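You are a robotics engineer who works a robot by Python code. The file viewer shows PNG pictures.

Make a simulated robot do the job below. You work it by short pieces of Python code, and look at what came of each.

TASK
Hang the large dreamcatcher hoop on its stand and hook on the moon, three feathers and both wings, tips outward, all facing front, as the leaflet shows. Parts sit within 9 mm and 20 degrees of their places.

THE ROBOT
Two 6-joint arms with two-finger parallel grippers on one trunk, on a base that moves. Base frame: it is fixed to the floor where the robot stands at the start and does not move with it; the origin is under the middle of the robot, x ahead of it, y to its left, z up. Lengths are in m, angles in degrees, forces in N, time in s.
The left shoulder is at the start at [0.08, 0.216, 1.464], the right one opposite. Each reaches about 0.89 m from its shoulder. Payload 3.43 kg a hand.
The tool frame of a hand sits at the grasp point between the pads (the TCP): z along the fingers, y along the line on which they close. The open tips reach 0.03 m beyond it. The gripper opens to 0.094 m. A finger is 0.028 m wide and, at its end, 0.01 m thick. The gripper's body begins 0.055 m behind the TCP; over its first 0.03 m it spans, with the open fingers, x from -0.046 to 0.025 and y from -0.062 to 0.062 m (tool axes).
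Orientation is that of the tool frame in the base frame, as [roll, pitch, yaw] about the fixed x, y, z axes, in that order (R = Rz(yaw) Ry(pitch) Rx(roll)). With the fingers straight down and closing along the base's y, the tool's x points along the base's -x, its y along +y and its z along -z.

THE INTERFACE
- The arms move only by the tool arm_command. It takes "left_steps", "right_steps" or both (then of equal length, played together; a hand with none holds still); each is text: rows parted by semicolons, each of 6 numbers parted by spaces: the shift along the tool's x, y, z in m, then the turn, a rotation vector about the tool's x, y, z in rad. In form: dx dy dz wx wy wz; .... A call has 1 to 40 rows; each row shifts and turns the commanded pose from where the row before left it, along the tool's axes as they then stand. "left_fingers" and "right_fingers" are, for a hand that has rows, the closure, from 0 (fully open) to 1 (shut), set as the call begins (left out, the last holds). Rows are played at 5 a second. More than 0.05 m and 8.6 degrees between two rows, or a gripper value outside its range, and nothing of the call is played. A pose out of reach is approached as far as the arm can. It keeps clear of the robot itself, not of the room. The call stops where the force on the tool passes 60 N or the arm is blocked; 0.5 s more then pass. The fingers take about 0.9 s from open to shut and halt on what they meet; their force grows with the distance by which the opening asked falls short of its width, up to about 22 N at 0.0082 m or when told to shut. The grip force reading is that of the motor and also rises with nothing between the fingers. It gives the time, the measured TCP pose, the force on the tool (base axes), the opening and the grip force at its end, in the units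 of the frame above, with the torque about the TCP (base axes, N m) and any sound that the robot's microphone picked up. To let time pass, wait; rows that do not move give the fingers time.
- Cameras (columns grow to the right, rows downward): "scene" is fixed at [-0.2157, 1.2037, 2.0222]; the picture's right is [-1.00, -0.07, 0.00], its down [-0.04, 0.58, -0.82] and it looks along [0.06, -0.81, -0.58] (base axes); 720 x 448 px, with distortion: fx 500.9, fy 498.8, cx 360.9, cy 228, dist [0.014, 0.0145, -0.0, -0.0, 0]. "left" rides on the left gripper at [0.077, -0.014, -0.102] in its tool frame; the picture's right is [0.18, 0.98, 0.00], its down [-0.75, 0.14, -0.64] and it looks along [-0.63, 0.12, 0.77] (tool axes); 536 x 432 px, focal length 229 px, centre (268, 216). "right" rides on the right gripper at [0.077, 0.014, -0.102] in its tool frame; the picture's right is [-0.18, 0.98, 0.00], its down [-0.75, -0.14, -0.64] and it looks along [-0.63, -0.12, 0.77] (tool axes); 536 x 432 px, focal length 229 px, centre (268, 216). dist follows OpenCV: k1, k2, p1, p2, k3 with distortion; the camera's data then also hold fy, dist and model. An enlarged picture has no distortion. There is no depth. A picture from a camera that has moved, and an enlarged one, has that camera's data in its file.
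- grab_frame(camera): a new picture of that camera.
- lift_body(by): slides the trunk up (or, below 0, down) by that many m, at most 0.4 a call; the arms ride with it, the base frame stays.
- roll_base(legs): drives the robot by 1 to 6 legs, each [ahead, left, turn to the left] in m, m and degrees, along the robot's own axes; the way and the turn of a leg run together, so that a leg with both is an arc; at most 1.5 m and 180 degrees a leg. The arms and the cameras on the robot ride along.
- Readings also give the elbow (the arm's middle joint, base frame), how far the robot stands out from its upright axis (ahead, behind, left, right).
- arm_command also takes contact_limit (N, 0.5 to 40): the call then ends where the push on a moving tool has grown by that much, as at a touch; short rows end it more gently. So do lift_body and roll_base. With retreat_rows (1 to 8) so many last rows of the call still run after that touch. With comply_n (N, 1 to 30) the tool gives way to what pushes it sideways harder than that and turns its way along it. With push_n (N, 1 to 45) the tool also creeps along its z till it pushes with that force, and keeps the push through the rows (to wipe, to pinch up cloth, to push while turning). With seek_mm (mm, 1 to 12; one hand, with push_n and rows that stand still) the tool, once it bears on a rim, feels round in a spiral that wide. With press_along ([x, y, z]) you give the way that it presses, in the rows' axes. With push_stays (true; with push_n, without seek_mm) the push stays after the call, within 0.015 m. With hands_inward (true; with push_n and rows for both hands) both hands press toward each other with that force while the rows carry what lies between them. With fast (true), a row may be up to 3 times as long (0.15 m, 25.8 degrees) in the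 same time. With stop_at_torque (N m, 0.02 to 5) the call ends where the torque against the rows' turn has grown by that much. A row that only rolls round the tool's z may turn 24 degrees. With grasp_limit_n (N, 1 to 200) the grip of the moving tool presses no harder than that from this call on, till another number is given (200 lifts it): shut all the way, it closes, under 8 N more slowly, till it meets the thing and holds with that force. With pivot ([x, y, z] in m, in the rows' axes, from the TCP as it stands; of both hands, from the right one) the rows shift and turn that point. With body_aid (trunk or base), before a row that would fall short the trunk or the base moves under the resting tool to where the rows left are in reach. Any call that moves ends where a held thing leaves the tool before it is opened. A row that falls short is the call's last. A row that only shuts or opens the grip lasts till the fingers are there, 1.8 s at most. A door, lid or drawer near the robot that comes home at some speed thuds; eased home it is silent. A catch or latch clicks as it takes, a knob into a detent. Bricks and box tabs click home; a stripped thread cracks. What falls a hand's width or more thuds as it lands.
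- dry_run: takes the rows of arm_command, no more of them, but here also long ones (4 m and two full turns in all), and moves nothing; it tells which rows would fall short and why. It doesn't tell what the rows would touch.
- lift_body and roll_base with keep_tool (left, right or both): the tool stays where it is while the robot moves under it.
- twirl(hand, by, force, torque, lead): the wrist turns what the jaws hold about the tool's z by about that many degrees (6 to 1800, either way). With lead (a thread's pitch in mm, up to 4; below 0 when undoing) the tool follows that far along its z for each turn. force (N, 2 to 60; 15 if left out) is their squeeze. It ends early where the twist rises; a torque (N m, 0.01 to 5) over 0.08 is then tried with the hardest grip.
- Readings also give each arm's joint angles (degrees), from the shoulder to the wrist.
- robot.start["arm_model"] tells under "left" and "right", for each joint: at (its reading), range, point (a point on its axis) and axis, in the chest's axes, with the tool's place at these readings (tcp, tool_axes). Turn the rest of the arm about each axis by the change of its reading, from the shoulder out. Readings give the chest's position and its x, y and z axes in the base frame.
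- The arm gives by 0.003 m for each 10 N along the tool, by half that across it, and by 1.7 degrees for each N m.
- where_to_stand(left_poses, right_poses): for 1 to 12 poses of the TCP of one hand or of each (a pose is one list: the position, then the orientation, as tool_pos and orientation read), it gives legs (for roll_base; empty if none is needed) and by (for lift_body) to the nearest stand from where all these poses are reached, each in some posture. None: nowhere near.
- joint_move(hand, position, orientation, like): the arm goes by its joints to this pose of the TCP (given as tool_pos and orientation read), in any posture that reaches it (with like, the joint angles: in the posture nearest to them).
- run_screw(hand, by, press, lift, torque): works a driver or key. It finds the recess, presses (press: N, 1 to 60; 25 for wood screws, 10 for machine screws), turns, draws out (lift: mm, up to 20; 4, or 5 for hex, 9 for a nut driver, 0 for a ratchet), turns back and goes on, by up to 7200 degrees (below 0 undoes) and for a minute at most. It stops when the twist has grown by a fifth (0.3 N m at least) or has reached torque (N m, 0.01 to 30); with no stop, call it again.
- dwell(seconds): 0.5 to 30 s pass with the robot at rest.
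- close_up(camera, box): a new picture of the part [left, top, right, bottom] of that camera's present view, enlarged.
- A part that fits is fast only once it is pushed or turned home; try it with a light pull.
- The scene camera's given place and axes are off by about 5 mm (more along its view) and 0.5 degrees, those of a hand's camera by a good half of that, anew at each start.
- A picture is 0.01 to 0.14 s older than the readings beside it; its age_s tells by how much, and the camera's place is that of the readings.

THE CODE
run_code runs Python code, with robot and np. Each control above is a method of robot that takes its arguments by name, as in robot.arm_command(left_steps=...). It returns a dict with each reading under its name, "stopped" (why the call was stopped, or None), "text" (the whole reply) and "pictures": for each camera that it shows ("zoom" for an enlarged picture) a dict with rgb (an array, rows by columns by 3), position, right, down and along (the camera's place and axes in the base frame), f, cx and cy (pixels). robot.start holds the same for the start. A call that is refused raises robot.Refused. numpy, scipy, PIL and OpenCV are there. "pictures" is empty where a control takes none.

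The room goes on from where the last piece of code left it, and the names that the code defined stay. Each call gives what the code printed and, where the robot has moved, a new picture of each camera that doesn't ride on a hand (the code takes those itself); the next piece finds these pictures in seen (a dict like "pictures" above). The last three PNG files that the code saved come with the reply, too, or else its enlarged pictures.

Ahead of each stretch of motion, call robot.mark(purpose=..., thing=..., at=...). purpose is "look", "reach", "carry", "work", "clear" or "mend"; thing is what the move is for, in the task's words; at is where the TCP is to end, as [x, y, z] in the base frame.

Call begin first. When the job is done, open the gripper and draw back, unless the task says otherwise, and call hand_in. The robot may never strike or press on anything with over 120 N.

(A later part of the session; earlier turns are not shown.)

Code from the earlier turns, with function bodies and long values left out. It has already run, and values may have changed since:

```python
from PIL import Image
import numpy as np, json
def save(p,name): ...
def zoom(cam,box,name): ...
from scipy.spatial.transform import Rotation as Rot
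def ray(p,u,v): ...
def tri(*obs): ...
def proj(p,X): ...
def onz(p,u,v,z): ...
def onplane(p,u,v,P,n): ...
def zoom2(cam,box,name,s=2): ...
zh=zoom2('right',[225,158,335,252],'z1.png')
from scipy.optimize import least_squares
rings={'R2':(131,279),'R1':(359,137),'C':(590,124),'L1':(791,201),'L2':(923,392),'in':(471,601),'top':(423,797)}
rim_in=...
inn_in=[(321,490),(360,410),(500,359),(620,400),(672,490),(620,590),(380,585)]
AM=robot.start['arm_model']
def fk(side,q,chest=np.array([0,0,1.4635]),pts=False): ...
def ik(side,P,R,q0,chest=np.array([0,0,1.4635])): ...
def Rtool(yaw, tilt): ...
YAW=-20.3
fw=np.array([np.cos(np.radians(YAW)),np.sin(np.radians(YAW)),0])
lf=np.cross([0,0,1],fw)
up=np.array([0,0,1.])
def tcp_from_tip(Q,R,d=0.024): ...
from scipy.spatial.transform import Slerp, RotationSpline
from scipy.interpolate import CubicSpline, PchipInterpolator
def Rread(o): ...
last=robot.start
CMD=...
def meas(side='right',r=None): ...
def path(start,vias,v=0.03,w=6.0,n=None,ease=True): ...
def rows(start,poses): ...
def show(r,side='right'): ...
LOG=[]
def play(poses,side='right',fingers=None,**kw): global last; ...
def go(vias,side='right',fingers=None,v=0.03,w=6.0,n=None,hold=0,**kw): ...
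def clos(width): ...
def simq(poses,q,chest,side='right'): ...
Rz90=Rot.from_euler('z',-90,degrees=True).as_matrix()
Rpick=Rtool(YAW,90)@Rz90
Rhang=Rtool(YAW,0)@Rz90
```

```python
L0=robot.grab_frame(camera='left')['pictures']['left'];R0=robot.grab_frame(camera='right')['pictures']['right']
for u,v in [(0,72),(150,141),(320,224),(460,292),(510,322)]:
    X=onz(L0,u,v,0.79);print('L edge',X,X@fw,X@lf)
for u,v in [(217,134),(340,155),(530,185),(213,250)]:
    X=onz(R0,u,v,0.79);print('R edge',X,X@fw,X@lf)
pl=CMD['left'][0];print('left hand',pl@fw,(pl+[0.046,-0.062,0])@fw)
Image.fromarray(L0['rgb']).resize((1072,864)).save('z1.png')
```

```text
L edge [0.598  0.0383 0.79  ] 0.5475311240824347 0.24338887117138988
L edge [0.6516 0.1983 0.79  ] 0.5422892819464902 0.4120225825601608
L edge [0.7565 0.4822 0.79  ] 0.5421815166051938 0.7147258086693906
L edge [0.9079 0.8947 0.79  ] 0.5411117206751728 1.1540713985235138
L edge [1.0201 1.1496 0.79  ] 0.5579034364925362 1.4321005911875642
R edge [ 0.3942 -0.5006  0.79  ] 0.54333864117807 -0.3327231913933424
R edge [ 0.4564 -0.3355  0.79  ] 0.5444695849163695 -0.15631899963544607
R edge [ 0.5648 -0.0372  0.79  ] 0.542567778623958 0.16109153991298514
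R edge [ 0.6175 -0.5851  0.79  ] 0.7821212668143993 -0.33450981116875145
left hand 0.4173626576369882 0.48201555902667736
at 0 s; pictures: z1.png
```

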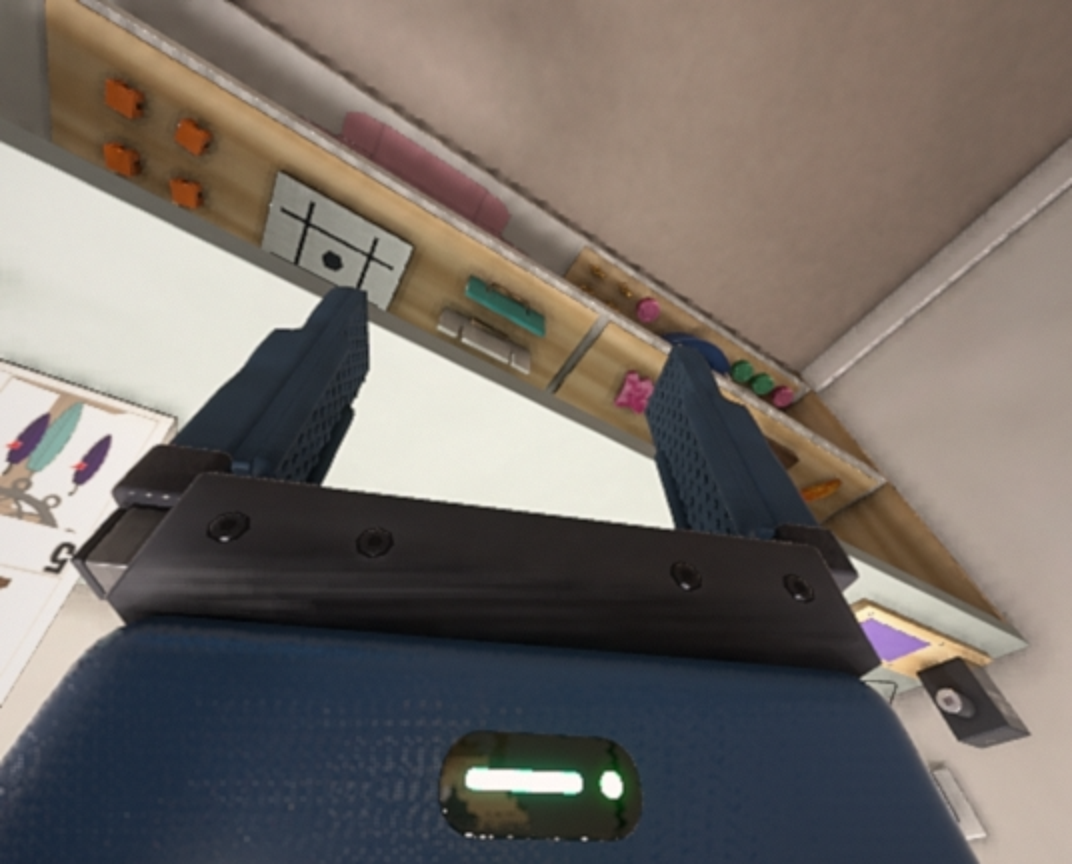

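```python
import cv2
from PIL import ImageDraw
def toolcam(p,side='right',r=None):
    P,R=meas(side,r);q=dict(p)
    q['position']=R.T@(np.array(p['position'])-P)
    for k in('right','down','along'):q[k]=R.T@np.array(p[k])
    return q
def draw(p,name,pts=(),lines=(),s=2,gamma=1.0,grid=False):
    a=p['rgb'].astype(float)/255;a=(a**gamma*255).astype(np.uint8)
    im=Image.fromarray(a).resize((a.shape[1]*s,a.shape[0]*s),Image.LANCZOS);d=ImageDraw.Draw(im)
    for X in pts:
        u,v=(proj(p,X)+0.0)*s;d.line([u-5,v,u+5,v],fill=(0,255,0));d.line([u,v-5,u,v+5],fill=(0,255,0))
    for Ln in lines:
        U=proj(p,np.array(Ln))*s;d.line([tuple(x) for x in U],fill=(255,255,0))
    im.save(name)
TC=toolcam(R0);print({k:v for k,v in TC.items() if k!='rgb'})
fo1=robot.close_up(camera='right',box=[130,160,230,260])['pictures']['zoom'];fo2=robot.close_up(camera='right',box=[320,130,420,230])['pictures']['zoom']
for p,sg,nm in((fo1,-1,'z1.png'),(fo2,1,'z2.png')):
    y=sg*0.047
    draw(toolcam(p),nm,lines=[[(0.014,y,-0.04),(0.014,y,0.03),(-0.014,y,0.03),(-0.014,y,-0.04)],[(0.014,y,0.03),(0.014,y+sg*0.01,0.03),(0.014,y+sg*0.01,0.01)]],gamma=0.5)
    print(p['f'],p['cx'],p['cy'])
```

```text
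{'position': array([ 0.0788,  0.0139, -0.1006]), 'right': array([-0.1852,  0.9827, -0.0033]), 'down': array([-0.7534, -0.1441, -0.6415]), 'along': array([-0.6309, -0.1164,  0.7671]), 'f': 228.9, 'cx': 268.0, 'cy': 216.0, 'age_s': 0.026}
988.7 648.2 241.9
988.7 -172.6 371.5
at 0 s; pictures: z1.png, z2.png
```

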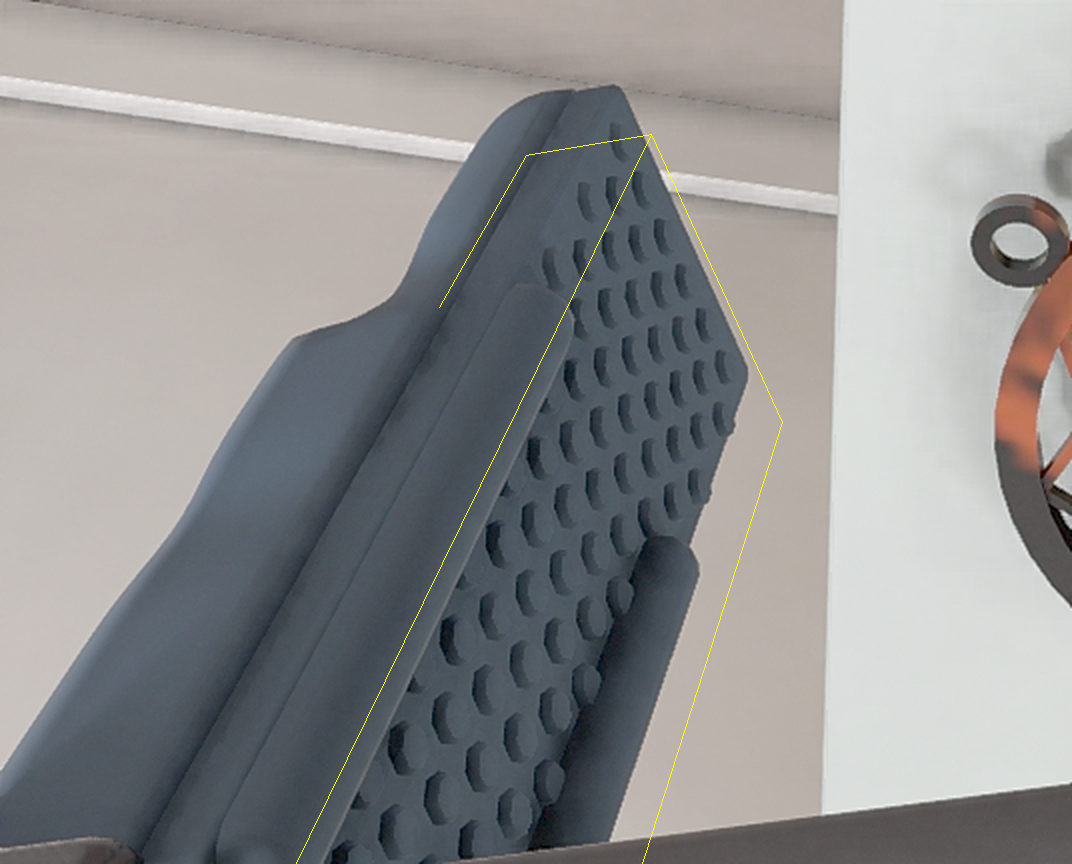

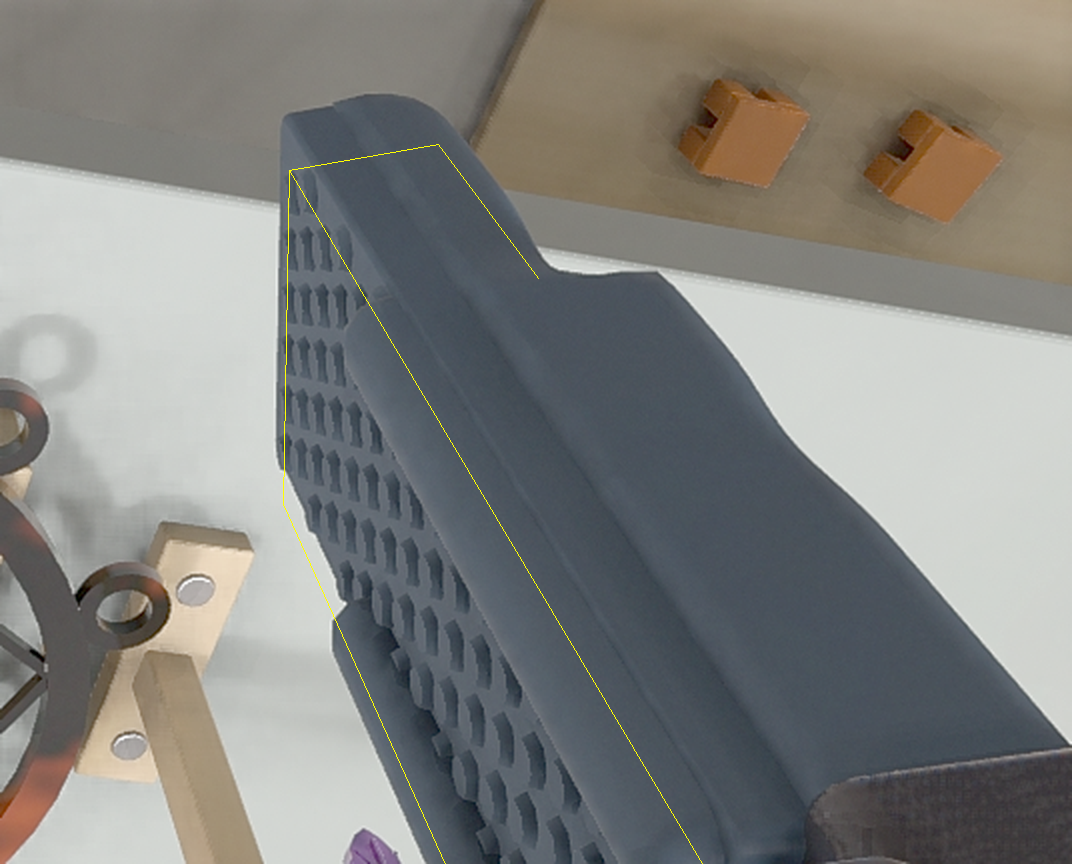

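```python
CMD['right']=(np.array([0.3725,-0.4262,0.9998]),Rtool(0,90))
Pg=np.array([0.471,-0.423,0.84])
robot.mark(purpose='reach',thing='large dreamcatcher hoop',at=Pg.tolist())
r=go([(np.array([0.471,-0.423,1.0]),Rpick)],fingers=clos(0.070),w=6.5)
VIEWS={}
def snap(name,box=None,cam='right'):
    if box is None: p=robot.grab_frame(camera=cam)['pictures'][cam]
    else: p=robot.close_up(camera=cam,box=[float(b) for b in box])['pictures']['zoom']
    p=dict(p);p['cmd']=CMD['right'];p['meas']=meas();p['cam']=cam;VIEWS[name]=p;return p
p=snap('a');draw(p,'z1.png');print({k:v for k,v in toolcam(p).items() if k in('position','along','right')})
```

```text
t 3.1 stopped None | pos [0.4726, -0.4232, 1.0004] ori [179.9, 0.0, -110.1] F [0.4, 0.0, 0.4] w 0.0699 gf 0.2 
 q [28.0, 15.8, 0.0, 95.5, 0.0, -111.4, -97.8] chest [-0.0002, -0.0003, 1.4635]
  * right joints allow a turn about the tool's z of: [270.0, -70.0]
 meas-cmd mm [ 1.6 -0.2  0.4] deg [0.03 0.09 0.2 ]
{'position': array([ 0.0781,  0.0151, -0.1021]), 'right': array([-0.1851,  0.9827,  0.0004]), 'along': array([-0.6315, -0.1192,  0.7661])}
at 3 s; pictures: scene, z1.png
```

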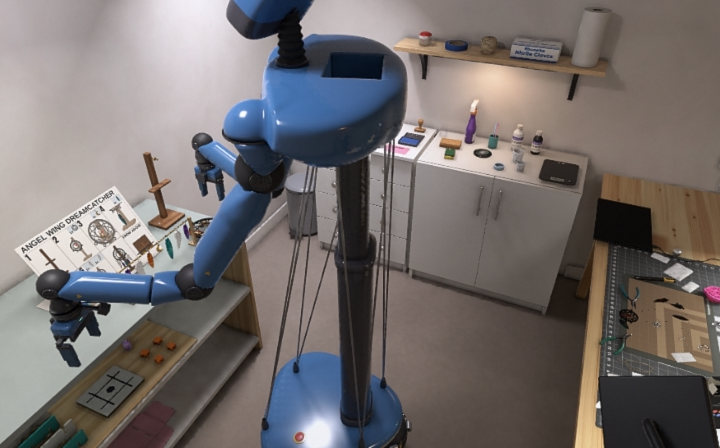

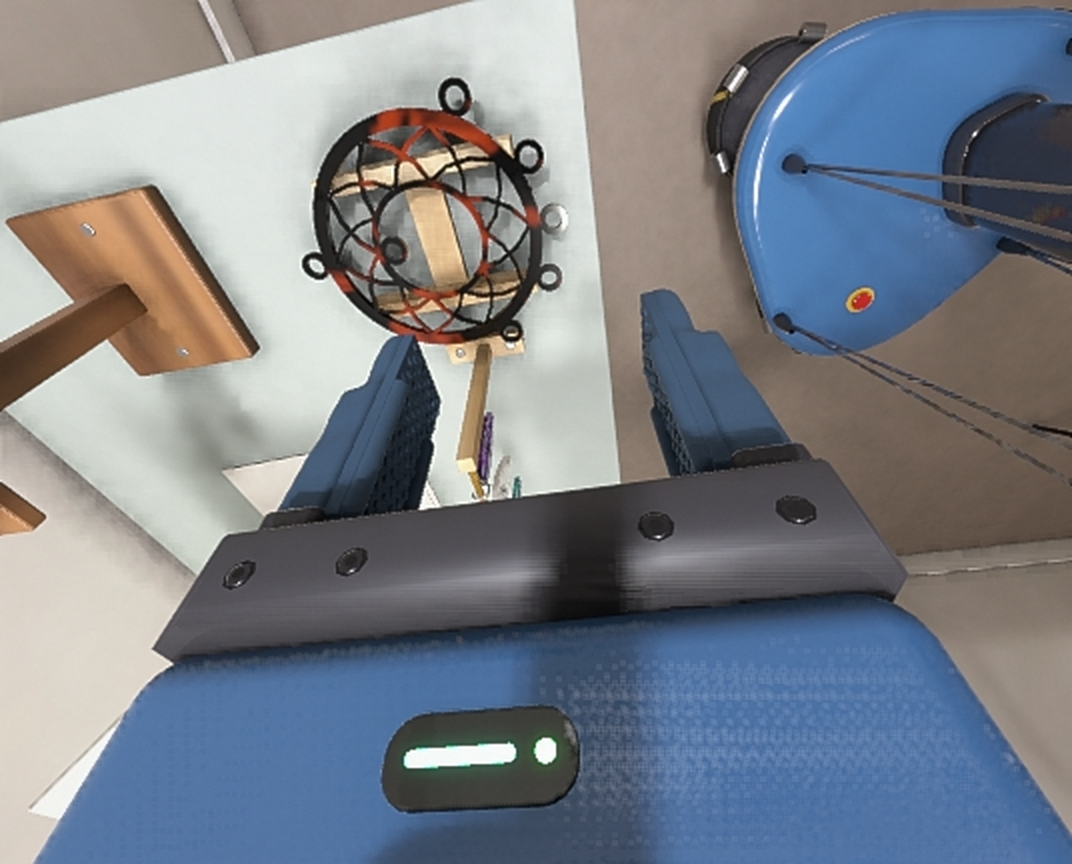

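```python
ah=snap('ah',[135,30,305,180]);draw(ah,'z1.png',gamma=0.8)
asb=snap('asb',[0,80,150,210]);draw(asb,'z2.png')
ar=snap('ar',[195,160,295,255]);draw(ar,'z3.png',gamma=0.9)
```

```text
at 3 s; pictures: z1.png, z2.png, z3.png
```

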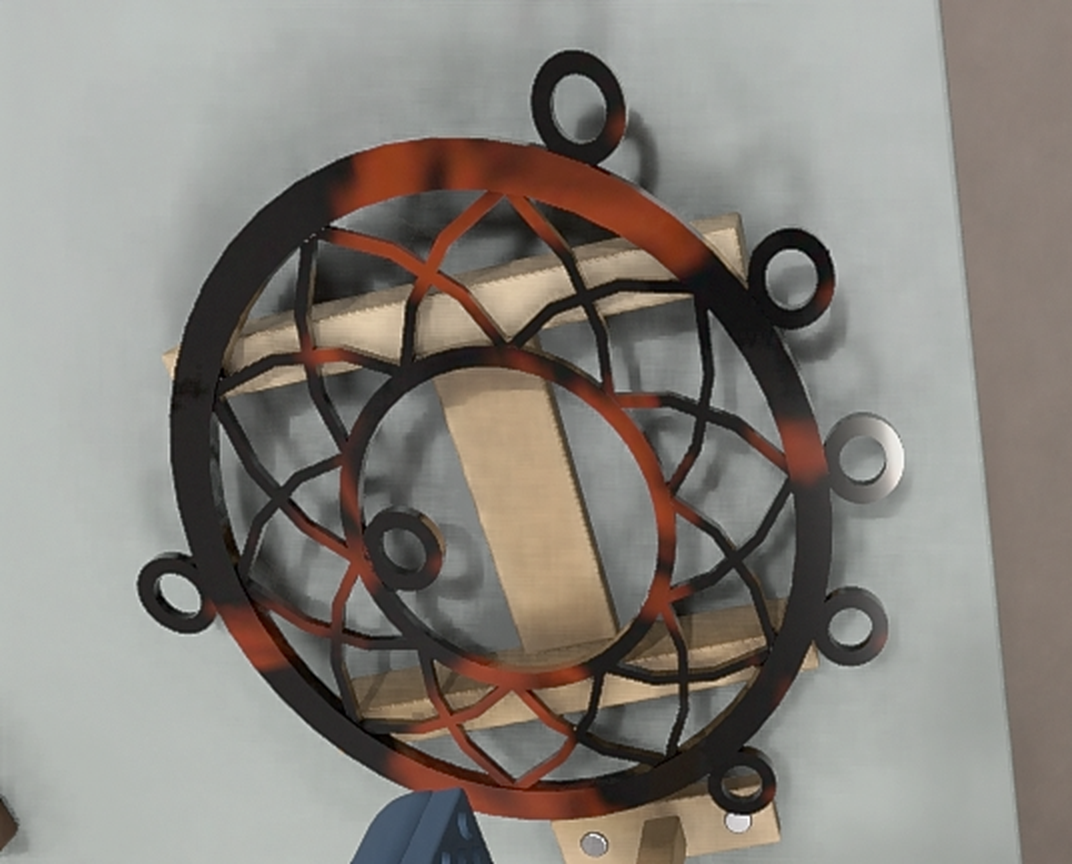

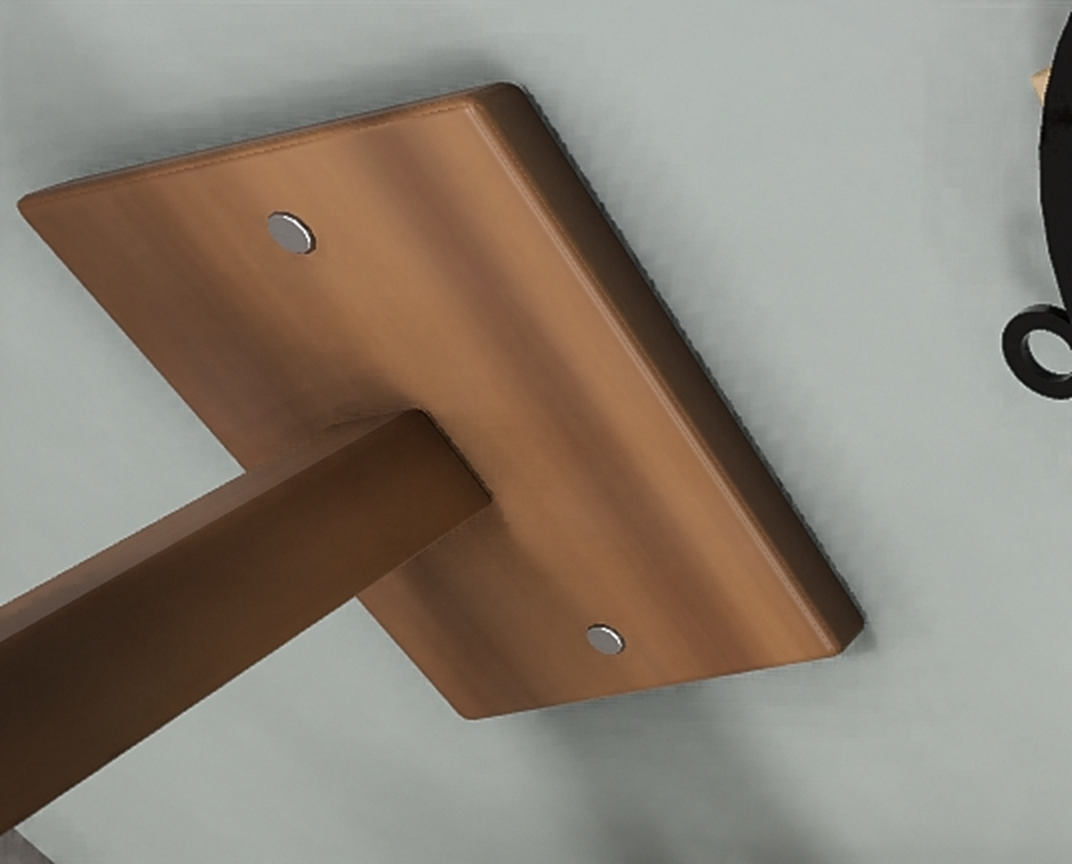

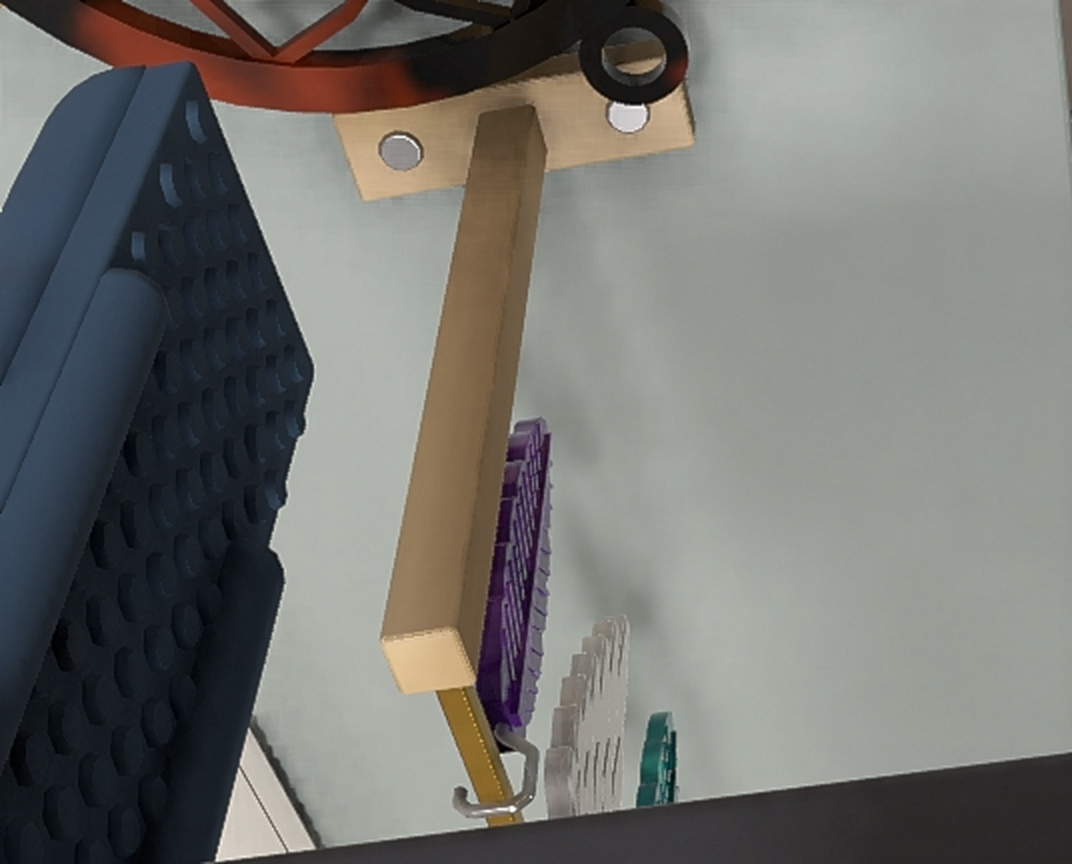

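```python
def T(X): X=np.asarray(X);return np.stack([X@fw,X@lf,X[...,2]],-1)
def W(a,b,c): return a*fw+b*lf+c*up
ringsA={'R2':(579,106),'R1':(793,280),'C':(864,459),'L1':(852,628),'L2':(742,784),'in':(402,550),'top':(176,594)}
for k in rings:
    X,e=tri((zh,rings[k][0]/2,rings[k][1]/2),(ah,ringsA[k][0]/2,ringsA[k][1]/2));print(k,X,T(X),e)
for a,b in [((930,536),(401,151)),((1000,370),(628,116))]:
    X,e=tri((zh,a[0]/2,a[1]/2),(ar,b[0]/2,b[1]/2));print('screw',X,T(X),e)
for z in (0.80,0.805,0.81):
  print(z,[T(onz(asb,u/2,v/2,z)) for u,v in [(289,233),(603,640),(423,409),(493,498)]])
for z in (0.92,0.93):print([T(onz(ar,u/2,v/2,z)) for u,v in [(384,640),(457,627),(476,685),(402,693)]])
```

```text
R2 [ 0.4789 -0.4966  0.7981] [ 0.6215 -0.2996  0.7981] [0.0004, 0.0004]
R1 [ 0.459  -0.4525  0.7992] [ 0.5875 -0.2652  0.7992] [0.0006, 0.0006]
C [ 0.4634 -0.4158  0.7993] [ 0.5788 -0.2292  0.7993] [0.0004, 0.0004]
L1 [ 0.4839 -0.3849  0.7992] [ 0.5874 -0.1931  0.7992] [0.0005, 0.0005]
L2 [ 0.5275 -0.3646  0.7994] [ 0.6213 -0.159   0.7994] [0.0009, 0.0009]
in [ 0.5628 -0.4522  0.7977] [ 0.6847 -0.2289  0.7977] [0.0006, 0.0006]
top [ 0.6136 -0.4714  0.7991] [ 0.7391 -0.2292  0.7991] [0.0005, 0.0005]
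screw [ 0.5795 -0.3614  0.779 ] [ 0.6689 -0.1379  0.779 ] [0.0009, 0.0009]
screw [ 0.5412 -0.3469  0.7788] [ 0.6279 -0.1376  0.7788] [0.0011, 0.0011]
0.8 [array([ 0.8686, -0.2761,  0.8   ]), array([ 0.8691, -0.187 ,  0.8   ]), array([ 0.8692, -0.2415,  0.8   ]), array([ 0.869 , -0.2218,  0.8   ])]
0.805 [array([ 0.8638, -0.2767,  0.805 ]), array([ 0.8643, -0.189 ,  0.805 ]), array([ 0.8643, -0.2426,  0.805 ]), array([ 0.8642, -0.2233,  0.805 ])]
0.81 [array([ 0.8589, -0.2773,  0.81  ]), array([ 0.8594, -0.1911,  0.81  ]), array([ 0.8595, -0.2438,  0.81  ]), array([ 0.8593, -0.2248,  0.81  ])]
[array([ 0.6496, -0.1483,  0.92  ]), array([ 0.6404, -0.1488,  0.92  ]), array([ 0.6407, -0.1389,  0.92  ]), array([ 0.6501, -0.1392,  0.92  ])]
[array([ 0.6456, -0.1572,  0.93  ]), array([ 0.6368, -0.1577,  0.93  ]), array([ 0.6371, -0.1483,  0.93  ]), array([ 0.646 , -0.1486,  0.93  ])]
at 3 s; pictures: none, as the robot has not moved
```

```python
Pg=W(0.600,-0.229,0.820)
robot.mark(purpose='reach',thing='large dreamcatcher hoop',at=Pg.tolist())
def body(by,keep=None):
    global last
    c0=last['chest position'][2]
    r=robot.lift_body(by=by) if keep is None else robot.lift_body(by=by,keep_tool=keep)
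    last=r;show(r);d=r['chest position'][2]-c0
    for s in('left','right'):
        if keep not in (s,'both'): CMD[s]=(CMD[s][0]+up*d,CMD[s][1])
    print('d',d,'meas-cmd',(meas()[0]-CMD['right'][0])*1000,'left',r['left_tool_pos'])
    return r
r=body(-0.15)
p=snap('b');draw(p,'z1.png')
```

```text
t 5.5 stopped None | pos [0.4706, -0.4237, 0.8511] ori [179.9, 0.0, -110.2] F [-0.6, -0.2, 0.4] w 0.0699 gf 0.1 
 q [28.0, 15.8, 0.0, 95.5, 0.0, -111.4, -97.7] chest [-0.0006, -0.0007, 1.3136]
d -0.14989999999999992 meas-cmd [-0.4 -0.7  1. ] left [0.5761, 0.3506, 0.8508]
at 6 s; pictures: scene, z1.png
```

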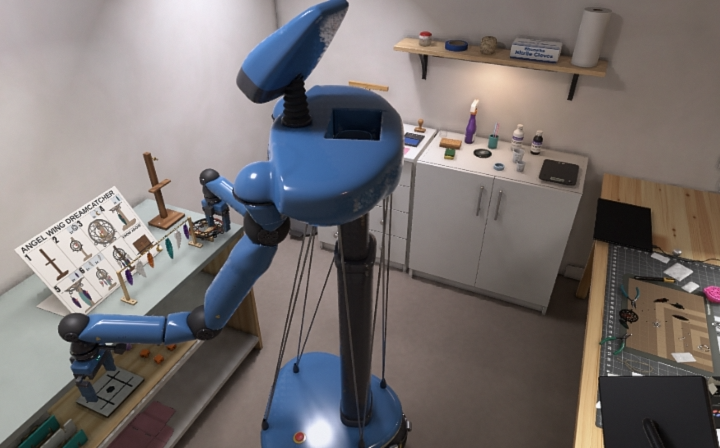

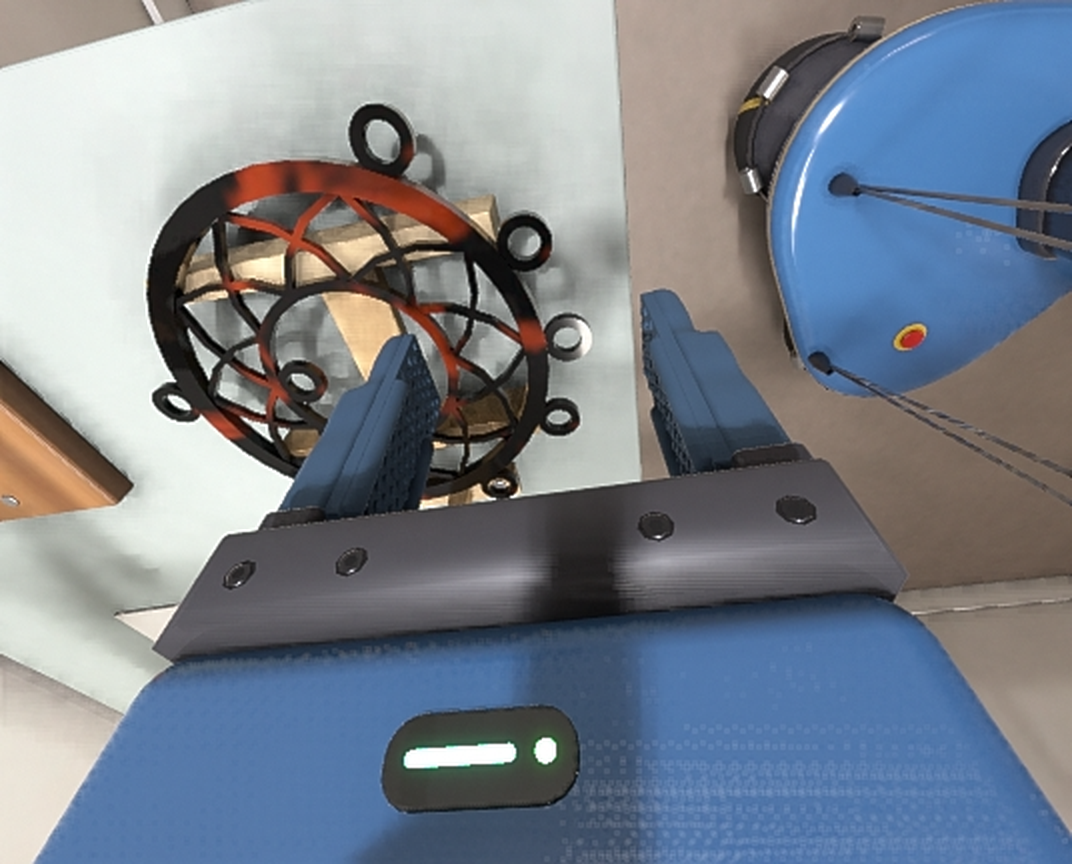

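```python
bh=snap('bh',[65,40,315,260]);draw(bh,'z1.png',gamma=0.7)
sl=snap('sl',[40,235,160,320],'scene');draw(sl,'z2.png')
sr=snap('sr',[110,205,235,310],'scene');draw(sr,'z3.png')
```

```text
at 6 s; pictures: z1.png, z2.png, z3.png
```

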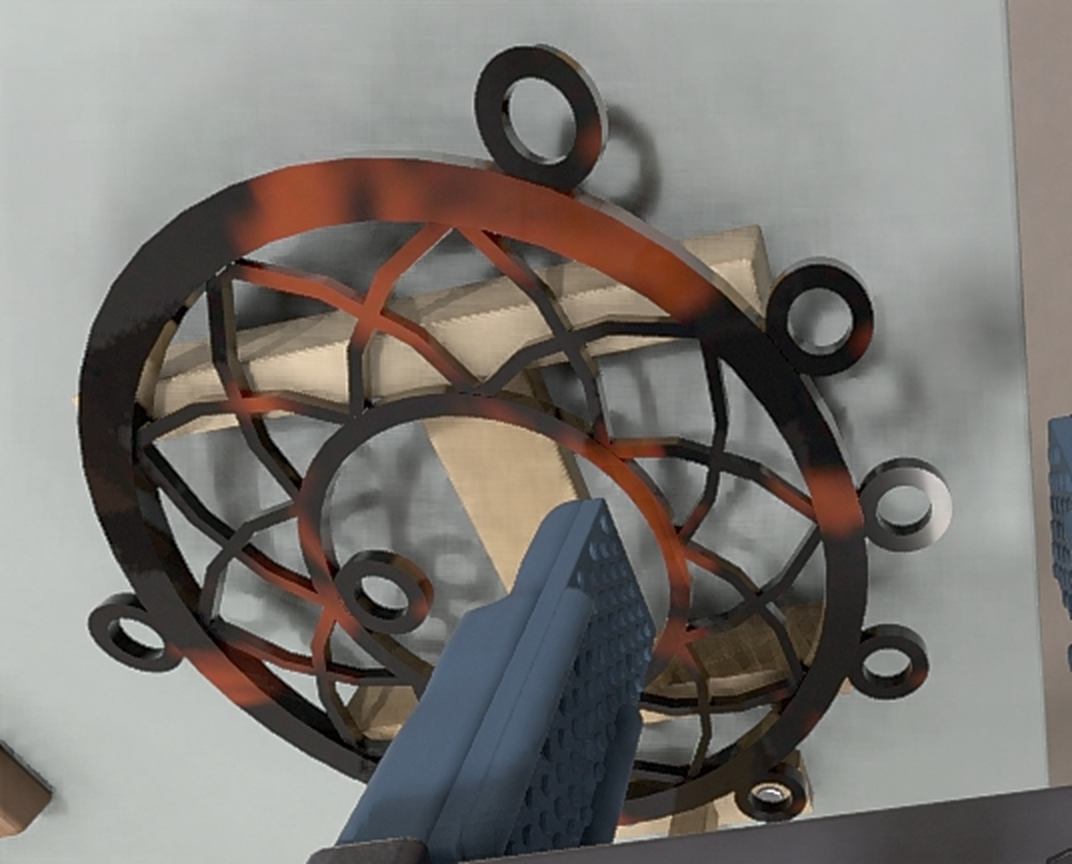

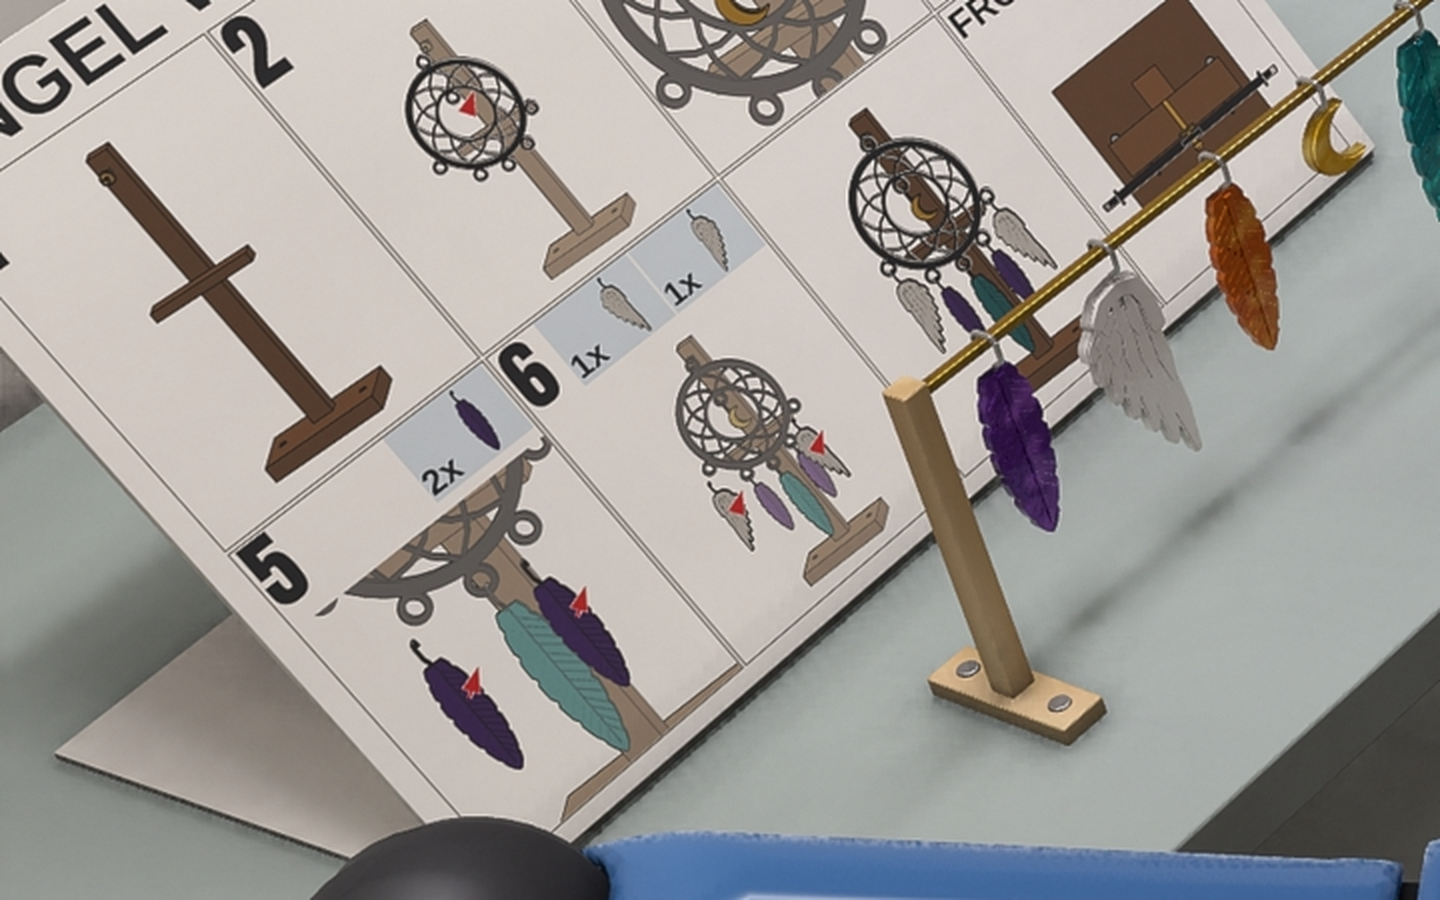

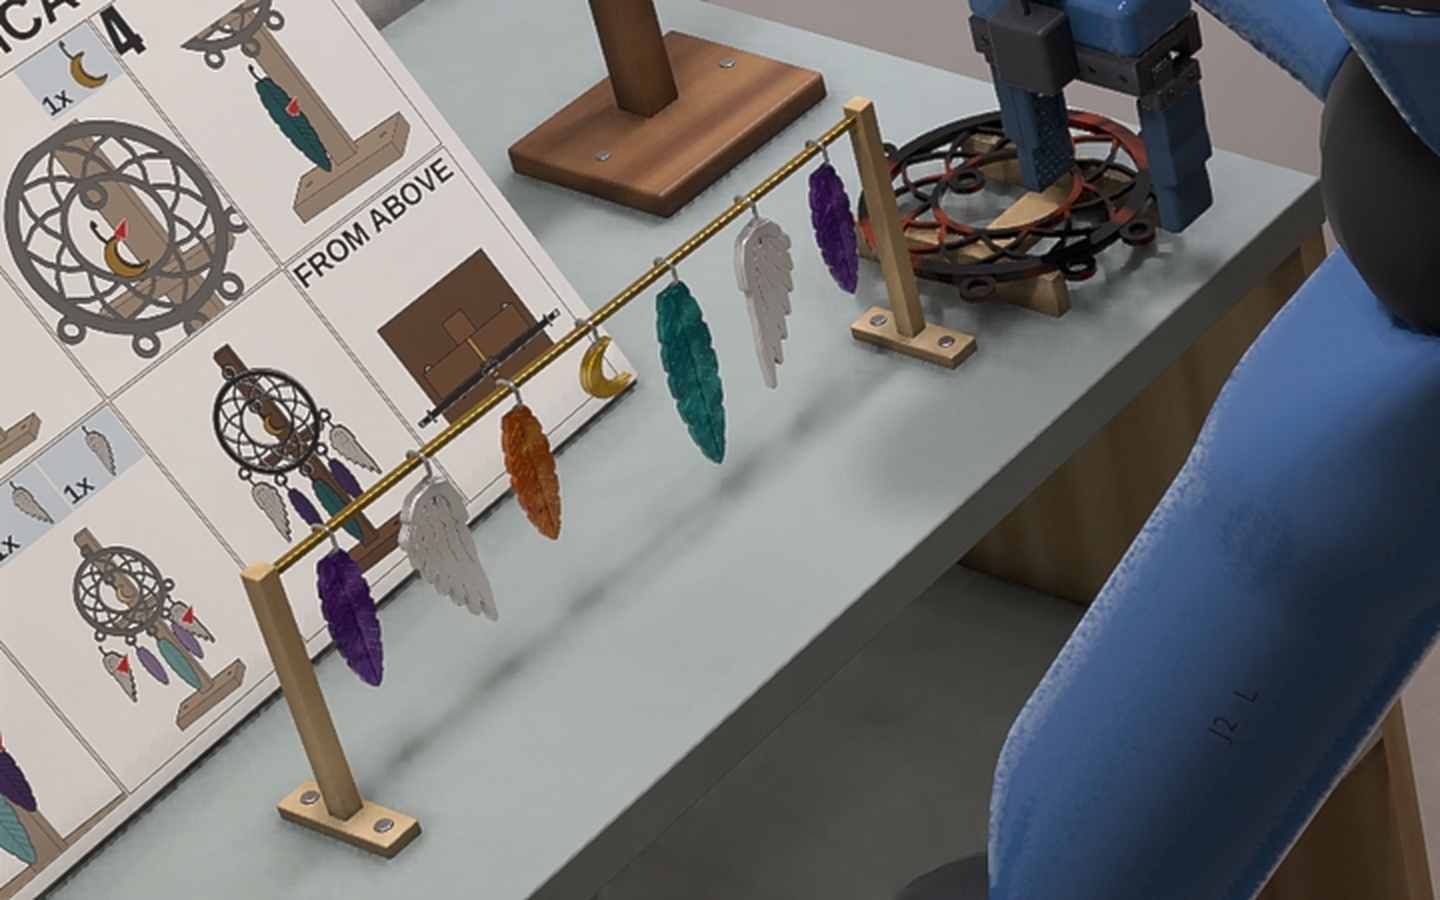

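```python
# nominal mount in the tool frame
al=np.array([-0.6312,-0.1183,0.7665]);al/=np.linalg.norm(al);rt=np.array([-0.1843,0.9829,0.]);rt-=al*(rt@al);rt/=np.linalg.norm(rt);dn=np.cross(al,rt)
M0=np.stack([rt,dn,al],1);t0=np.array([0.0773,0.0145,-0.102])
def mount(m): return t0+m[:3], Rot.from_rotvec(m[3:6]).as_matrix()@M0
def camin(p,m,pose=None):
    t,M=mount(m)
    if pose is not None: t=pose[0]+pose[1]@t;M=pose[1]@M
    q=dict(p);q['position']=t;q['right']=M[:,0];q['down']=M[:,1];q['along']=M[:,2];return q
zh['cmd']=(np.array([0.3725,-0.4262,0.9998]),Rtool(0,90))
ringsB={'R2':(539,120),'R1':(820,321),'C':(905,508),'L1':(890,665),'L2':(769,799),'in':(383,594),'top':(136,634)}
FOBS=[(fo1,0.094,-1,1,(618,84)),(fo1,0.094,-1,-1,(750,376)),(fo2,0.094,1,1,(283,116)),(fo2,0.094,1,-1,(277,467)),(ar,0.070,-1,1,(193,61)),(ar,0.070,-1,-1,(315,370))]
keys=list(rings)
def f(x):
    m=x[:6];dl=x[6];dv=x[7:25].reshape(3,6);Lm=x[25:].reshape(-1,3);res=[m[:3]/0.003,m[3:]/np.radians(0.3),[(dl-0.001)/0.001],(dv[:,:3]/0.0005).ravel(),(dv[:,3:]/np.radians(0.08)).ravel()]
    for p,w,sy,sx,uv in FOBS:
        res.append((proj(camin(p,m),[sx*0.014,sy*(w/2+dl),0.03])-np.array(uv)/2)/2.0)
    for i,(p,ob) in enumerate(((zh,rings),(ah,ringsA),(bh,ringsB))):
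        P,R=p['cmd'];c=camin(p,m,(P+dv[i,:3],Rot.from_rotvec(dv[i,3:]).as_matrix()@R))
        res.append(((proj(c,Lm)-np.array([ob[k] for k in keys])/2)/0.7).ravel())
    return np.concatenate(res)
x0=np.r_[np.zeros(6),0.001,np.zeros(18),np.array([onz(ah,ringsA[k][0]/2,ringsA[k][1]/2,0.8) for k in keys]).ravel()]
s=least_squares(f,x0,x_scale=0.001);MT=s.x[:6].copy()
print('mount',MT[:3]*1000,np.degrees(MT[3:]),'dl',s.x[6]);print(s.x[7:25].reshape(3,6)*1000);print(s.fun[25:37]*2,np.abs(s.fun[37:]).max())
Lm=s.x[25:].reshape(-1,3)
for k,X in zip(keys,Lm):print(k,T(X))
print('tcp',T(CMD['right'][0]))
```

```text
mount [-1.918   0.3189 -1.0737] [-0.0375  0.1806 -0.2926] dl 0.000960982152962358
[[ 0.0092  0.007   0.0246  0.4386  0.0861 -0.5321]
 [-0.1065  0.1632 -0.0203  0.1282  0.0413  0.5974]
 [ 0.0973 -0.1703 -0.0042 -0.3671 -0.0325 -0.0601]]
[ 0.2402 -0.8162  0.2244  0.832   0.2349  1.3609 -0.4975 -3.3135 -0.2983
 -0.7835  0.1177  2.9005] 1.3743274049182577
R2 [ 0.6186 -0.2979  0.8064]
R1 [ 0.5855 -0.2644  0.807 ]
C [ 0.5769 -0.2292  0.8067]
L1 [ 0.585  -0.1939  0.8067]
L2 [ 0.6181 -0.1604  0.807 ]
in [ 0.6801 -0.2285  0.8055]
top [ 0.734  -0.2285  0.8059]
tcp [ 0.5885 -0.2333  0.8501]
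at 6 s; pictures: none, as the robot has not moved
```

```python
def cal(p,pose=None): return camin(p,MT,pose or p['cmd'])
cb=cal(bh);Hc=W(0.6555,-0.2288,0.8065)
for nm,uv in dict(innerhole=[(321,520),(430,416),(560,445),(640,520),(671,600)],innerout=[(299,520),(440,393),(690,590)],rimout=[(80,400),(380,158),(865,560),(680,240)],rimin=[(135,400),(380,220),(828,560)]).items():
    print(nm,[round(float(np.linalg.norm(onz(cb,u/2,v/2,0.8065)-Hc)),4) for u,v in uv])
c=onz(cb,539/2,120/2,0.8065)
print('R2',[round(float(np.linalg.norm(onz(cb,u/2,v/2,0.8065)-c)),4) for u,v in [(475,105),(602,135),(527,46),(502,110),(574,130),(530,77),(548,163)]])
def circle(c,r,e1,e2,n=48):
    a=np.linspace(0,2*np.pi,n+1);return c+r*(np.outer(np.cos(a),e1)+np.outer(np.sin(a),e2))
RR=0.0786
RING={'top':(0,RR),'in':(0,0.0247),'C':(0,-RR)}
for k,a in (('L1',26.6),('R1',-26.6),('L2',61.3),('R2',-61.3)):RING[k]=(RR*np.sin(np.radians(a)),-RR*np.cos(np.radians(a)))
def hoop_lines(c,el,eu,depth=0.0):
    # c centre of the front face; el left, eu up
    nb=np.cross(el,eu);c=c+nb*depth
    Ls=[circle(c,r,el,eu) for r in (0.0312,0.0342,0.0625,0.0702)]
    for k,(a,b) in RING.items():Ls+=[circle(c+a*el+b*eu,r,el,eu,24) for r in (0.005,0.0087)]
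    return Ls
Rh=Rot.from_euler('z',0.2,degrees=True).as_matrix()
draw(cb,'z1.png',lines=hoop_lines(Hc,Rh@lf,Rh@fw),gamma=0.6)
```

```text
innerhole [0.0317, 0.032, 0.0317, 0.0315, 0.0331]
innerout [0.0355, 0.0358, 0.0367]
rimout [0.0704, 0.0698, 0.0706, 0.0724]
rimin [0.0625, 0.0619, 0.0636]
R2 [0.0086, 0.0086, 0.0084, 0.005, 0.0048, 0.005, 0.0052]
at 6 s; pictures: z1.png
```

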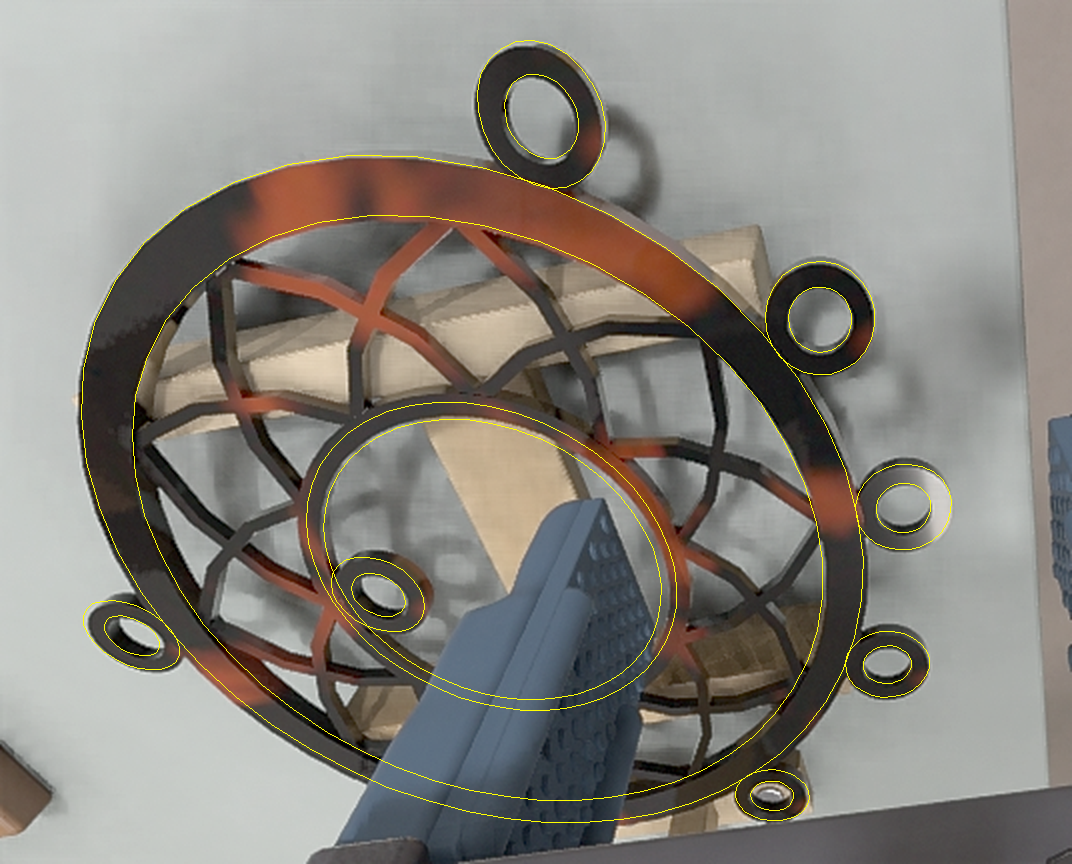

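```python
Rp=Rtool(-20.1,90)@Rz90
Pg=W(0.5976,-0.229,0.8265)
robot.mark(purpose='reach',thing='large dreamcatcher hoop',at=Pg.tolist())
r=go([(W(0.597,-0.2293,0.840),Rp),(Pg,Rp)],v=0.006,contact_limit=5)
p=snap('c',[40,60,340,280]);cc=cal(p);draw(cc,'z1.png',lines=hoop_lines(Hc,Rh@lf,Rh@fw),gamma=0.6)
p=snap('sc',[180,195,240,245],'scene');draw(p,'z2.png',gamma=0.7)
```

```text
t 7.2 stopped None | pos [0.4815, -0.4249, 0.8273] ori [179.9, 0.0, -110.2] F [0.5, 0.2, -0.1] w 0.0699 gf 0.2 
 q [27.4, 16.3, 0.0, 90.3, 0.0, -106.8, -97.1] chest [-0.0002, -0.0007, 1.3135]
  * right joints allow a turn about the tool's z of: [270.0, -70.0]
 meas-cmd mm [ 0.5 -2.8  0.8] deg [ 0.03  0.09 -0.1 ]
at 7 s; pictures: scene, z1.png, z2.png
```

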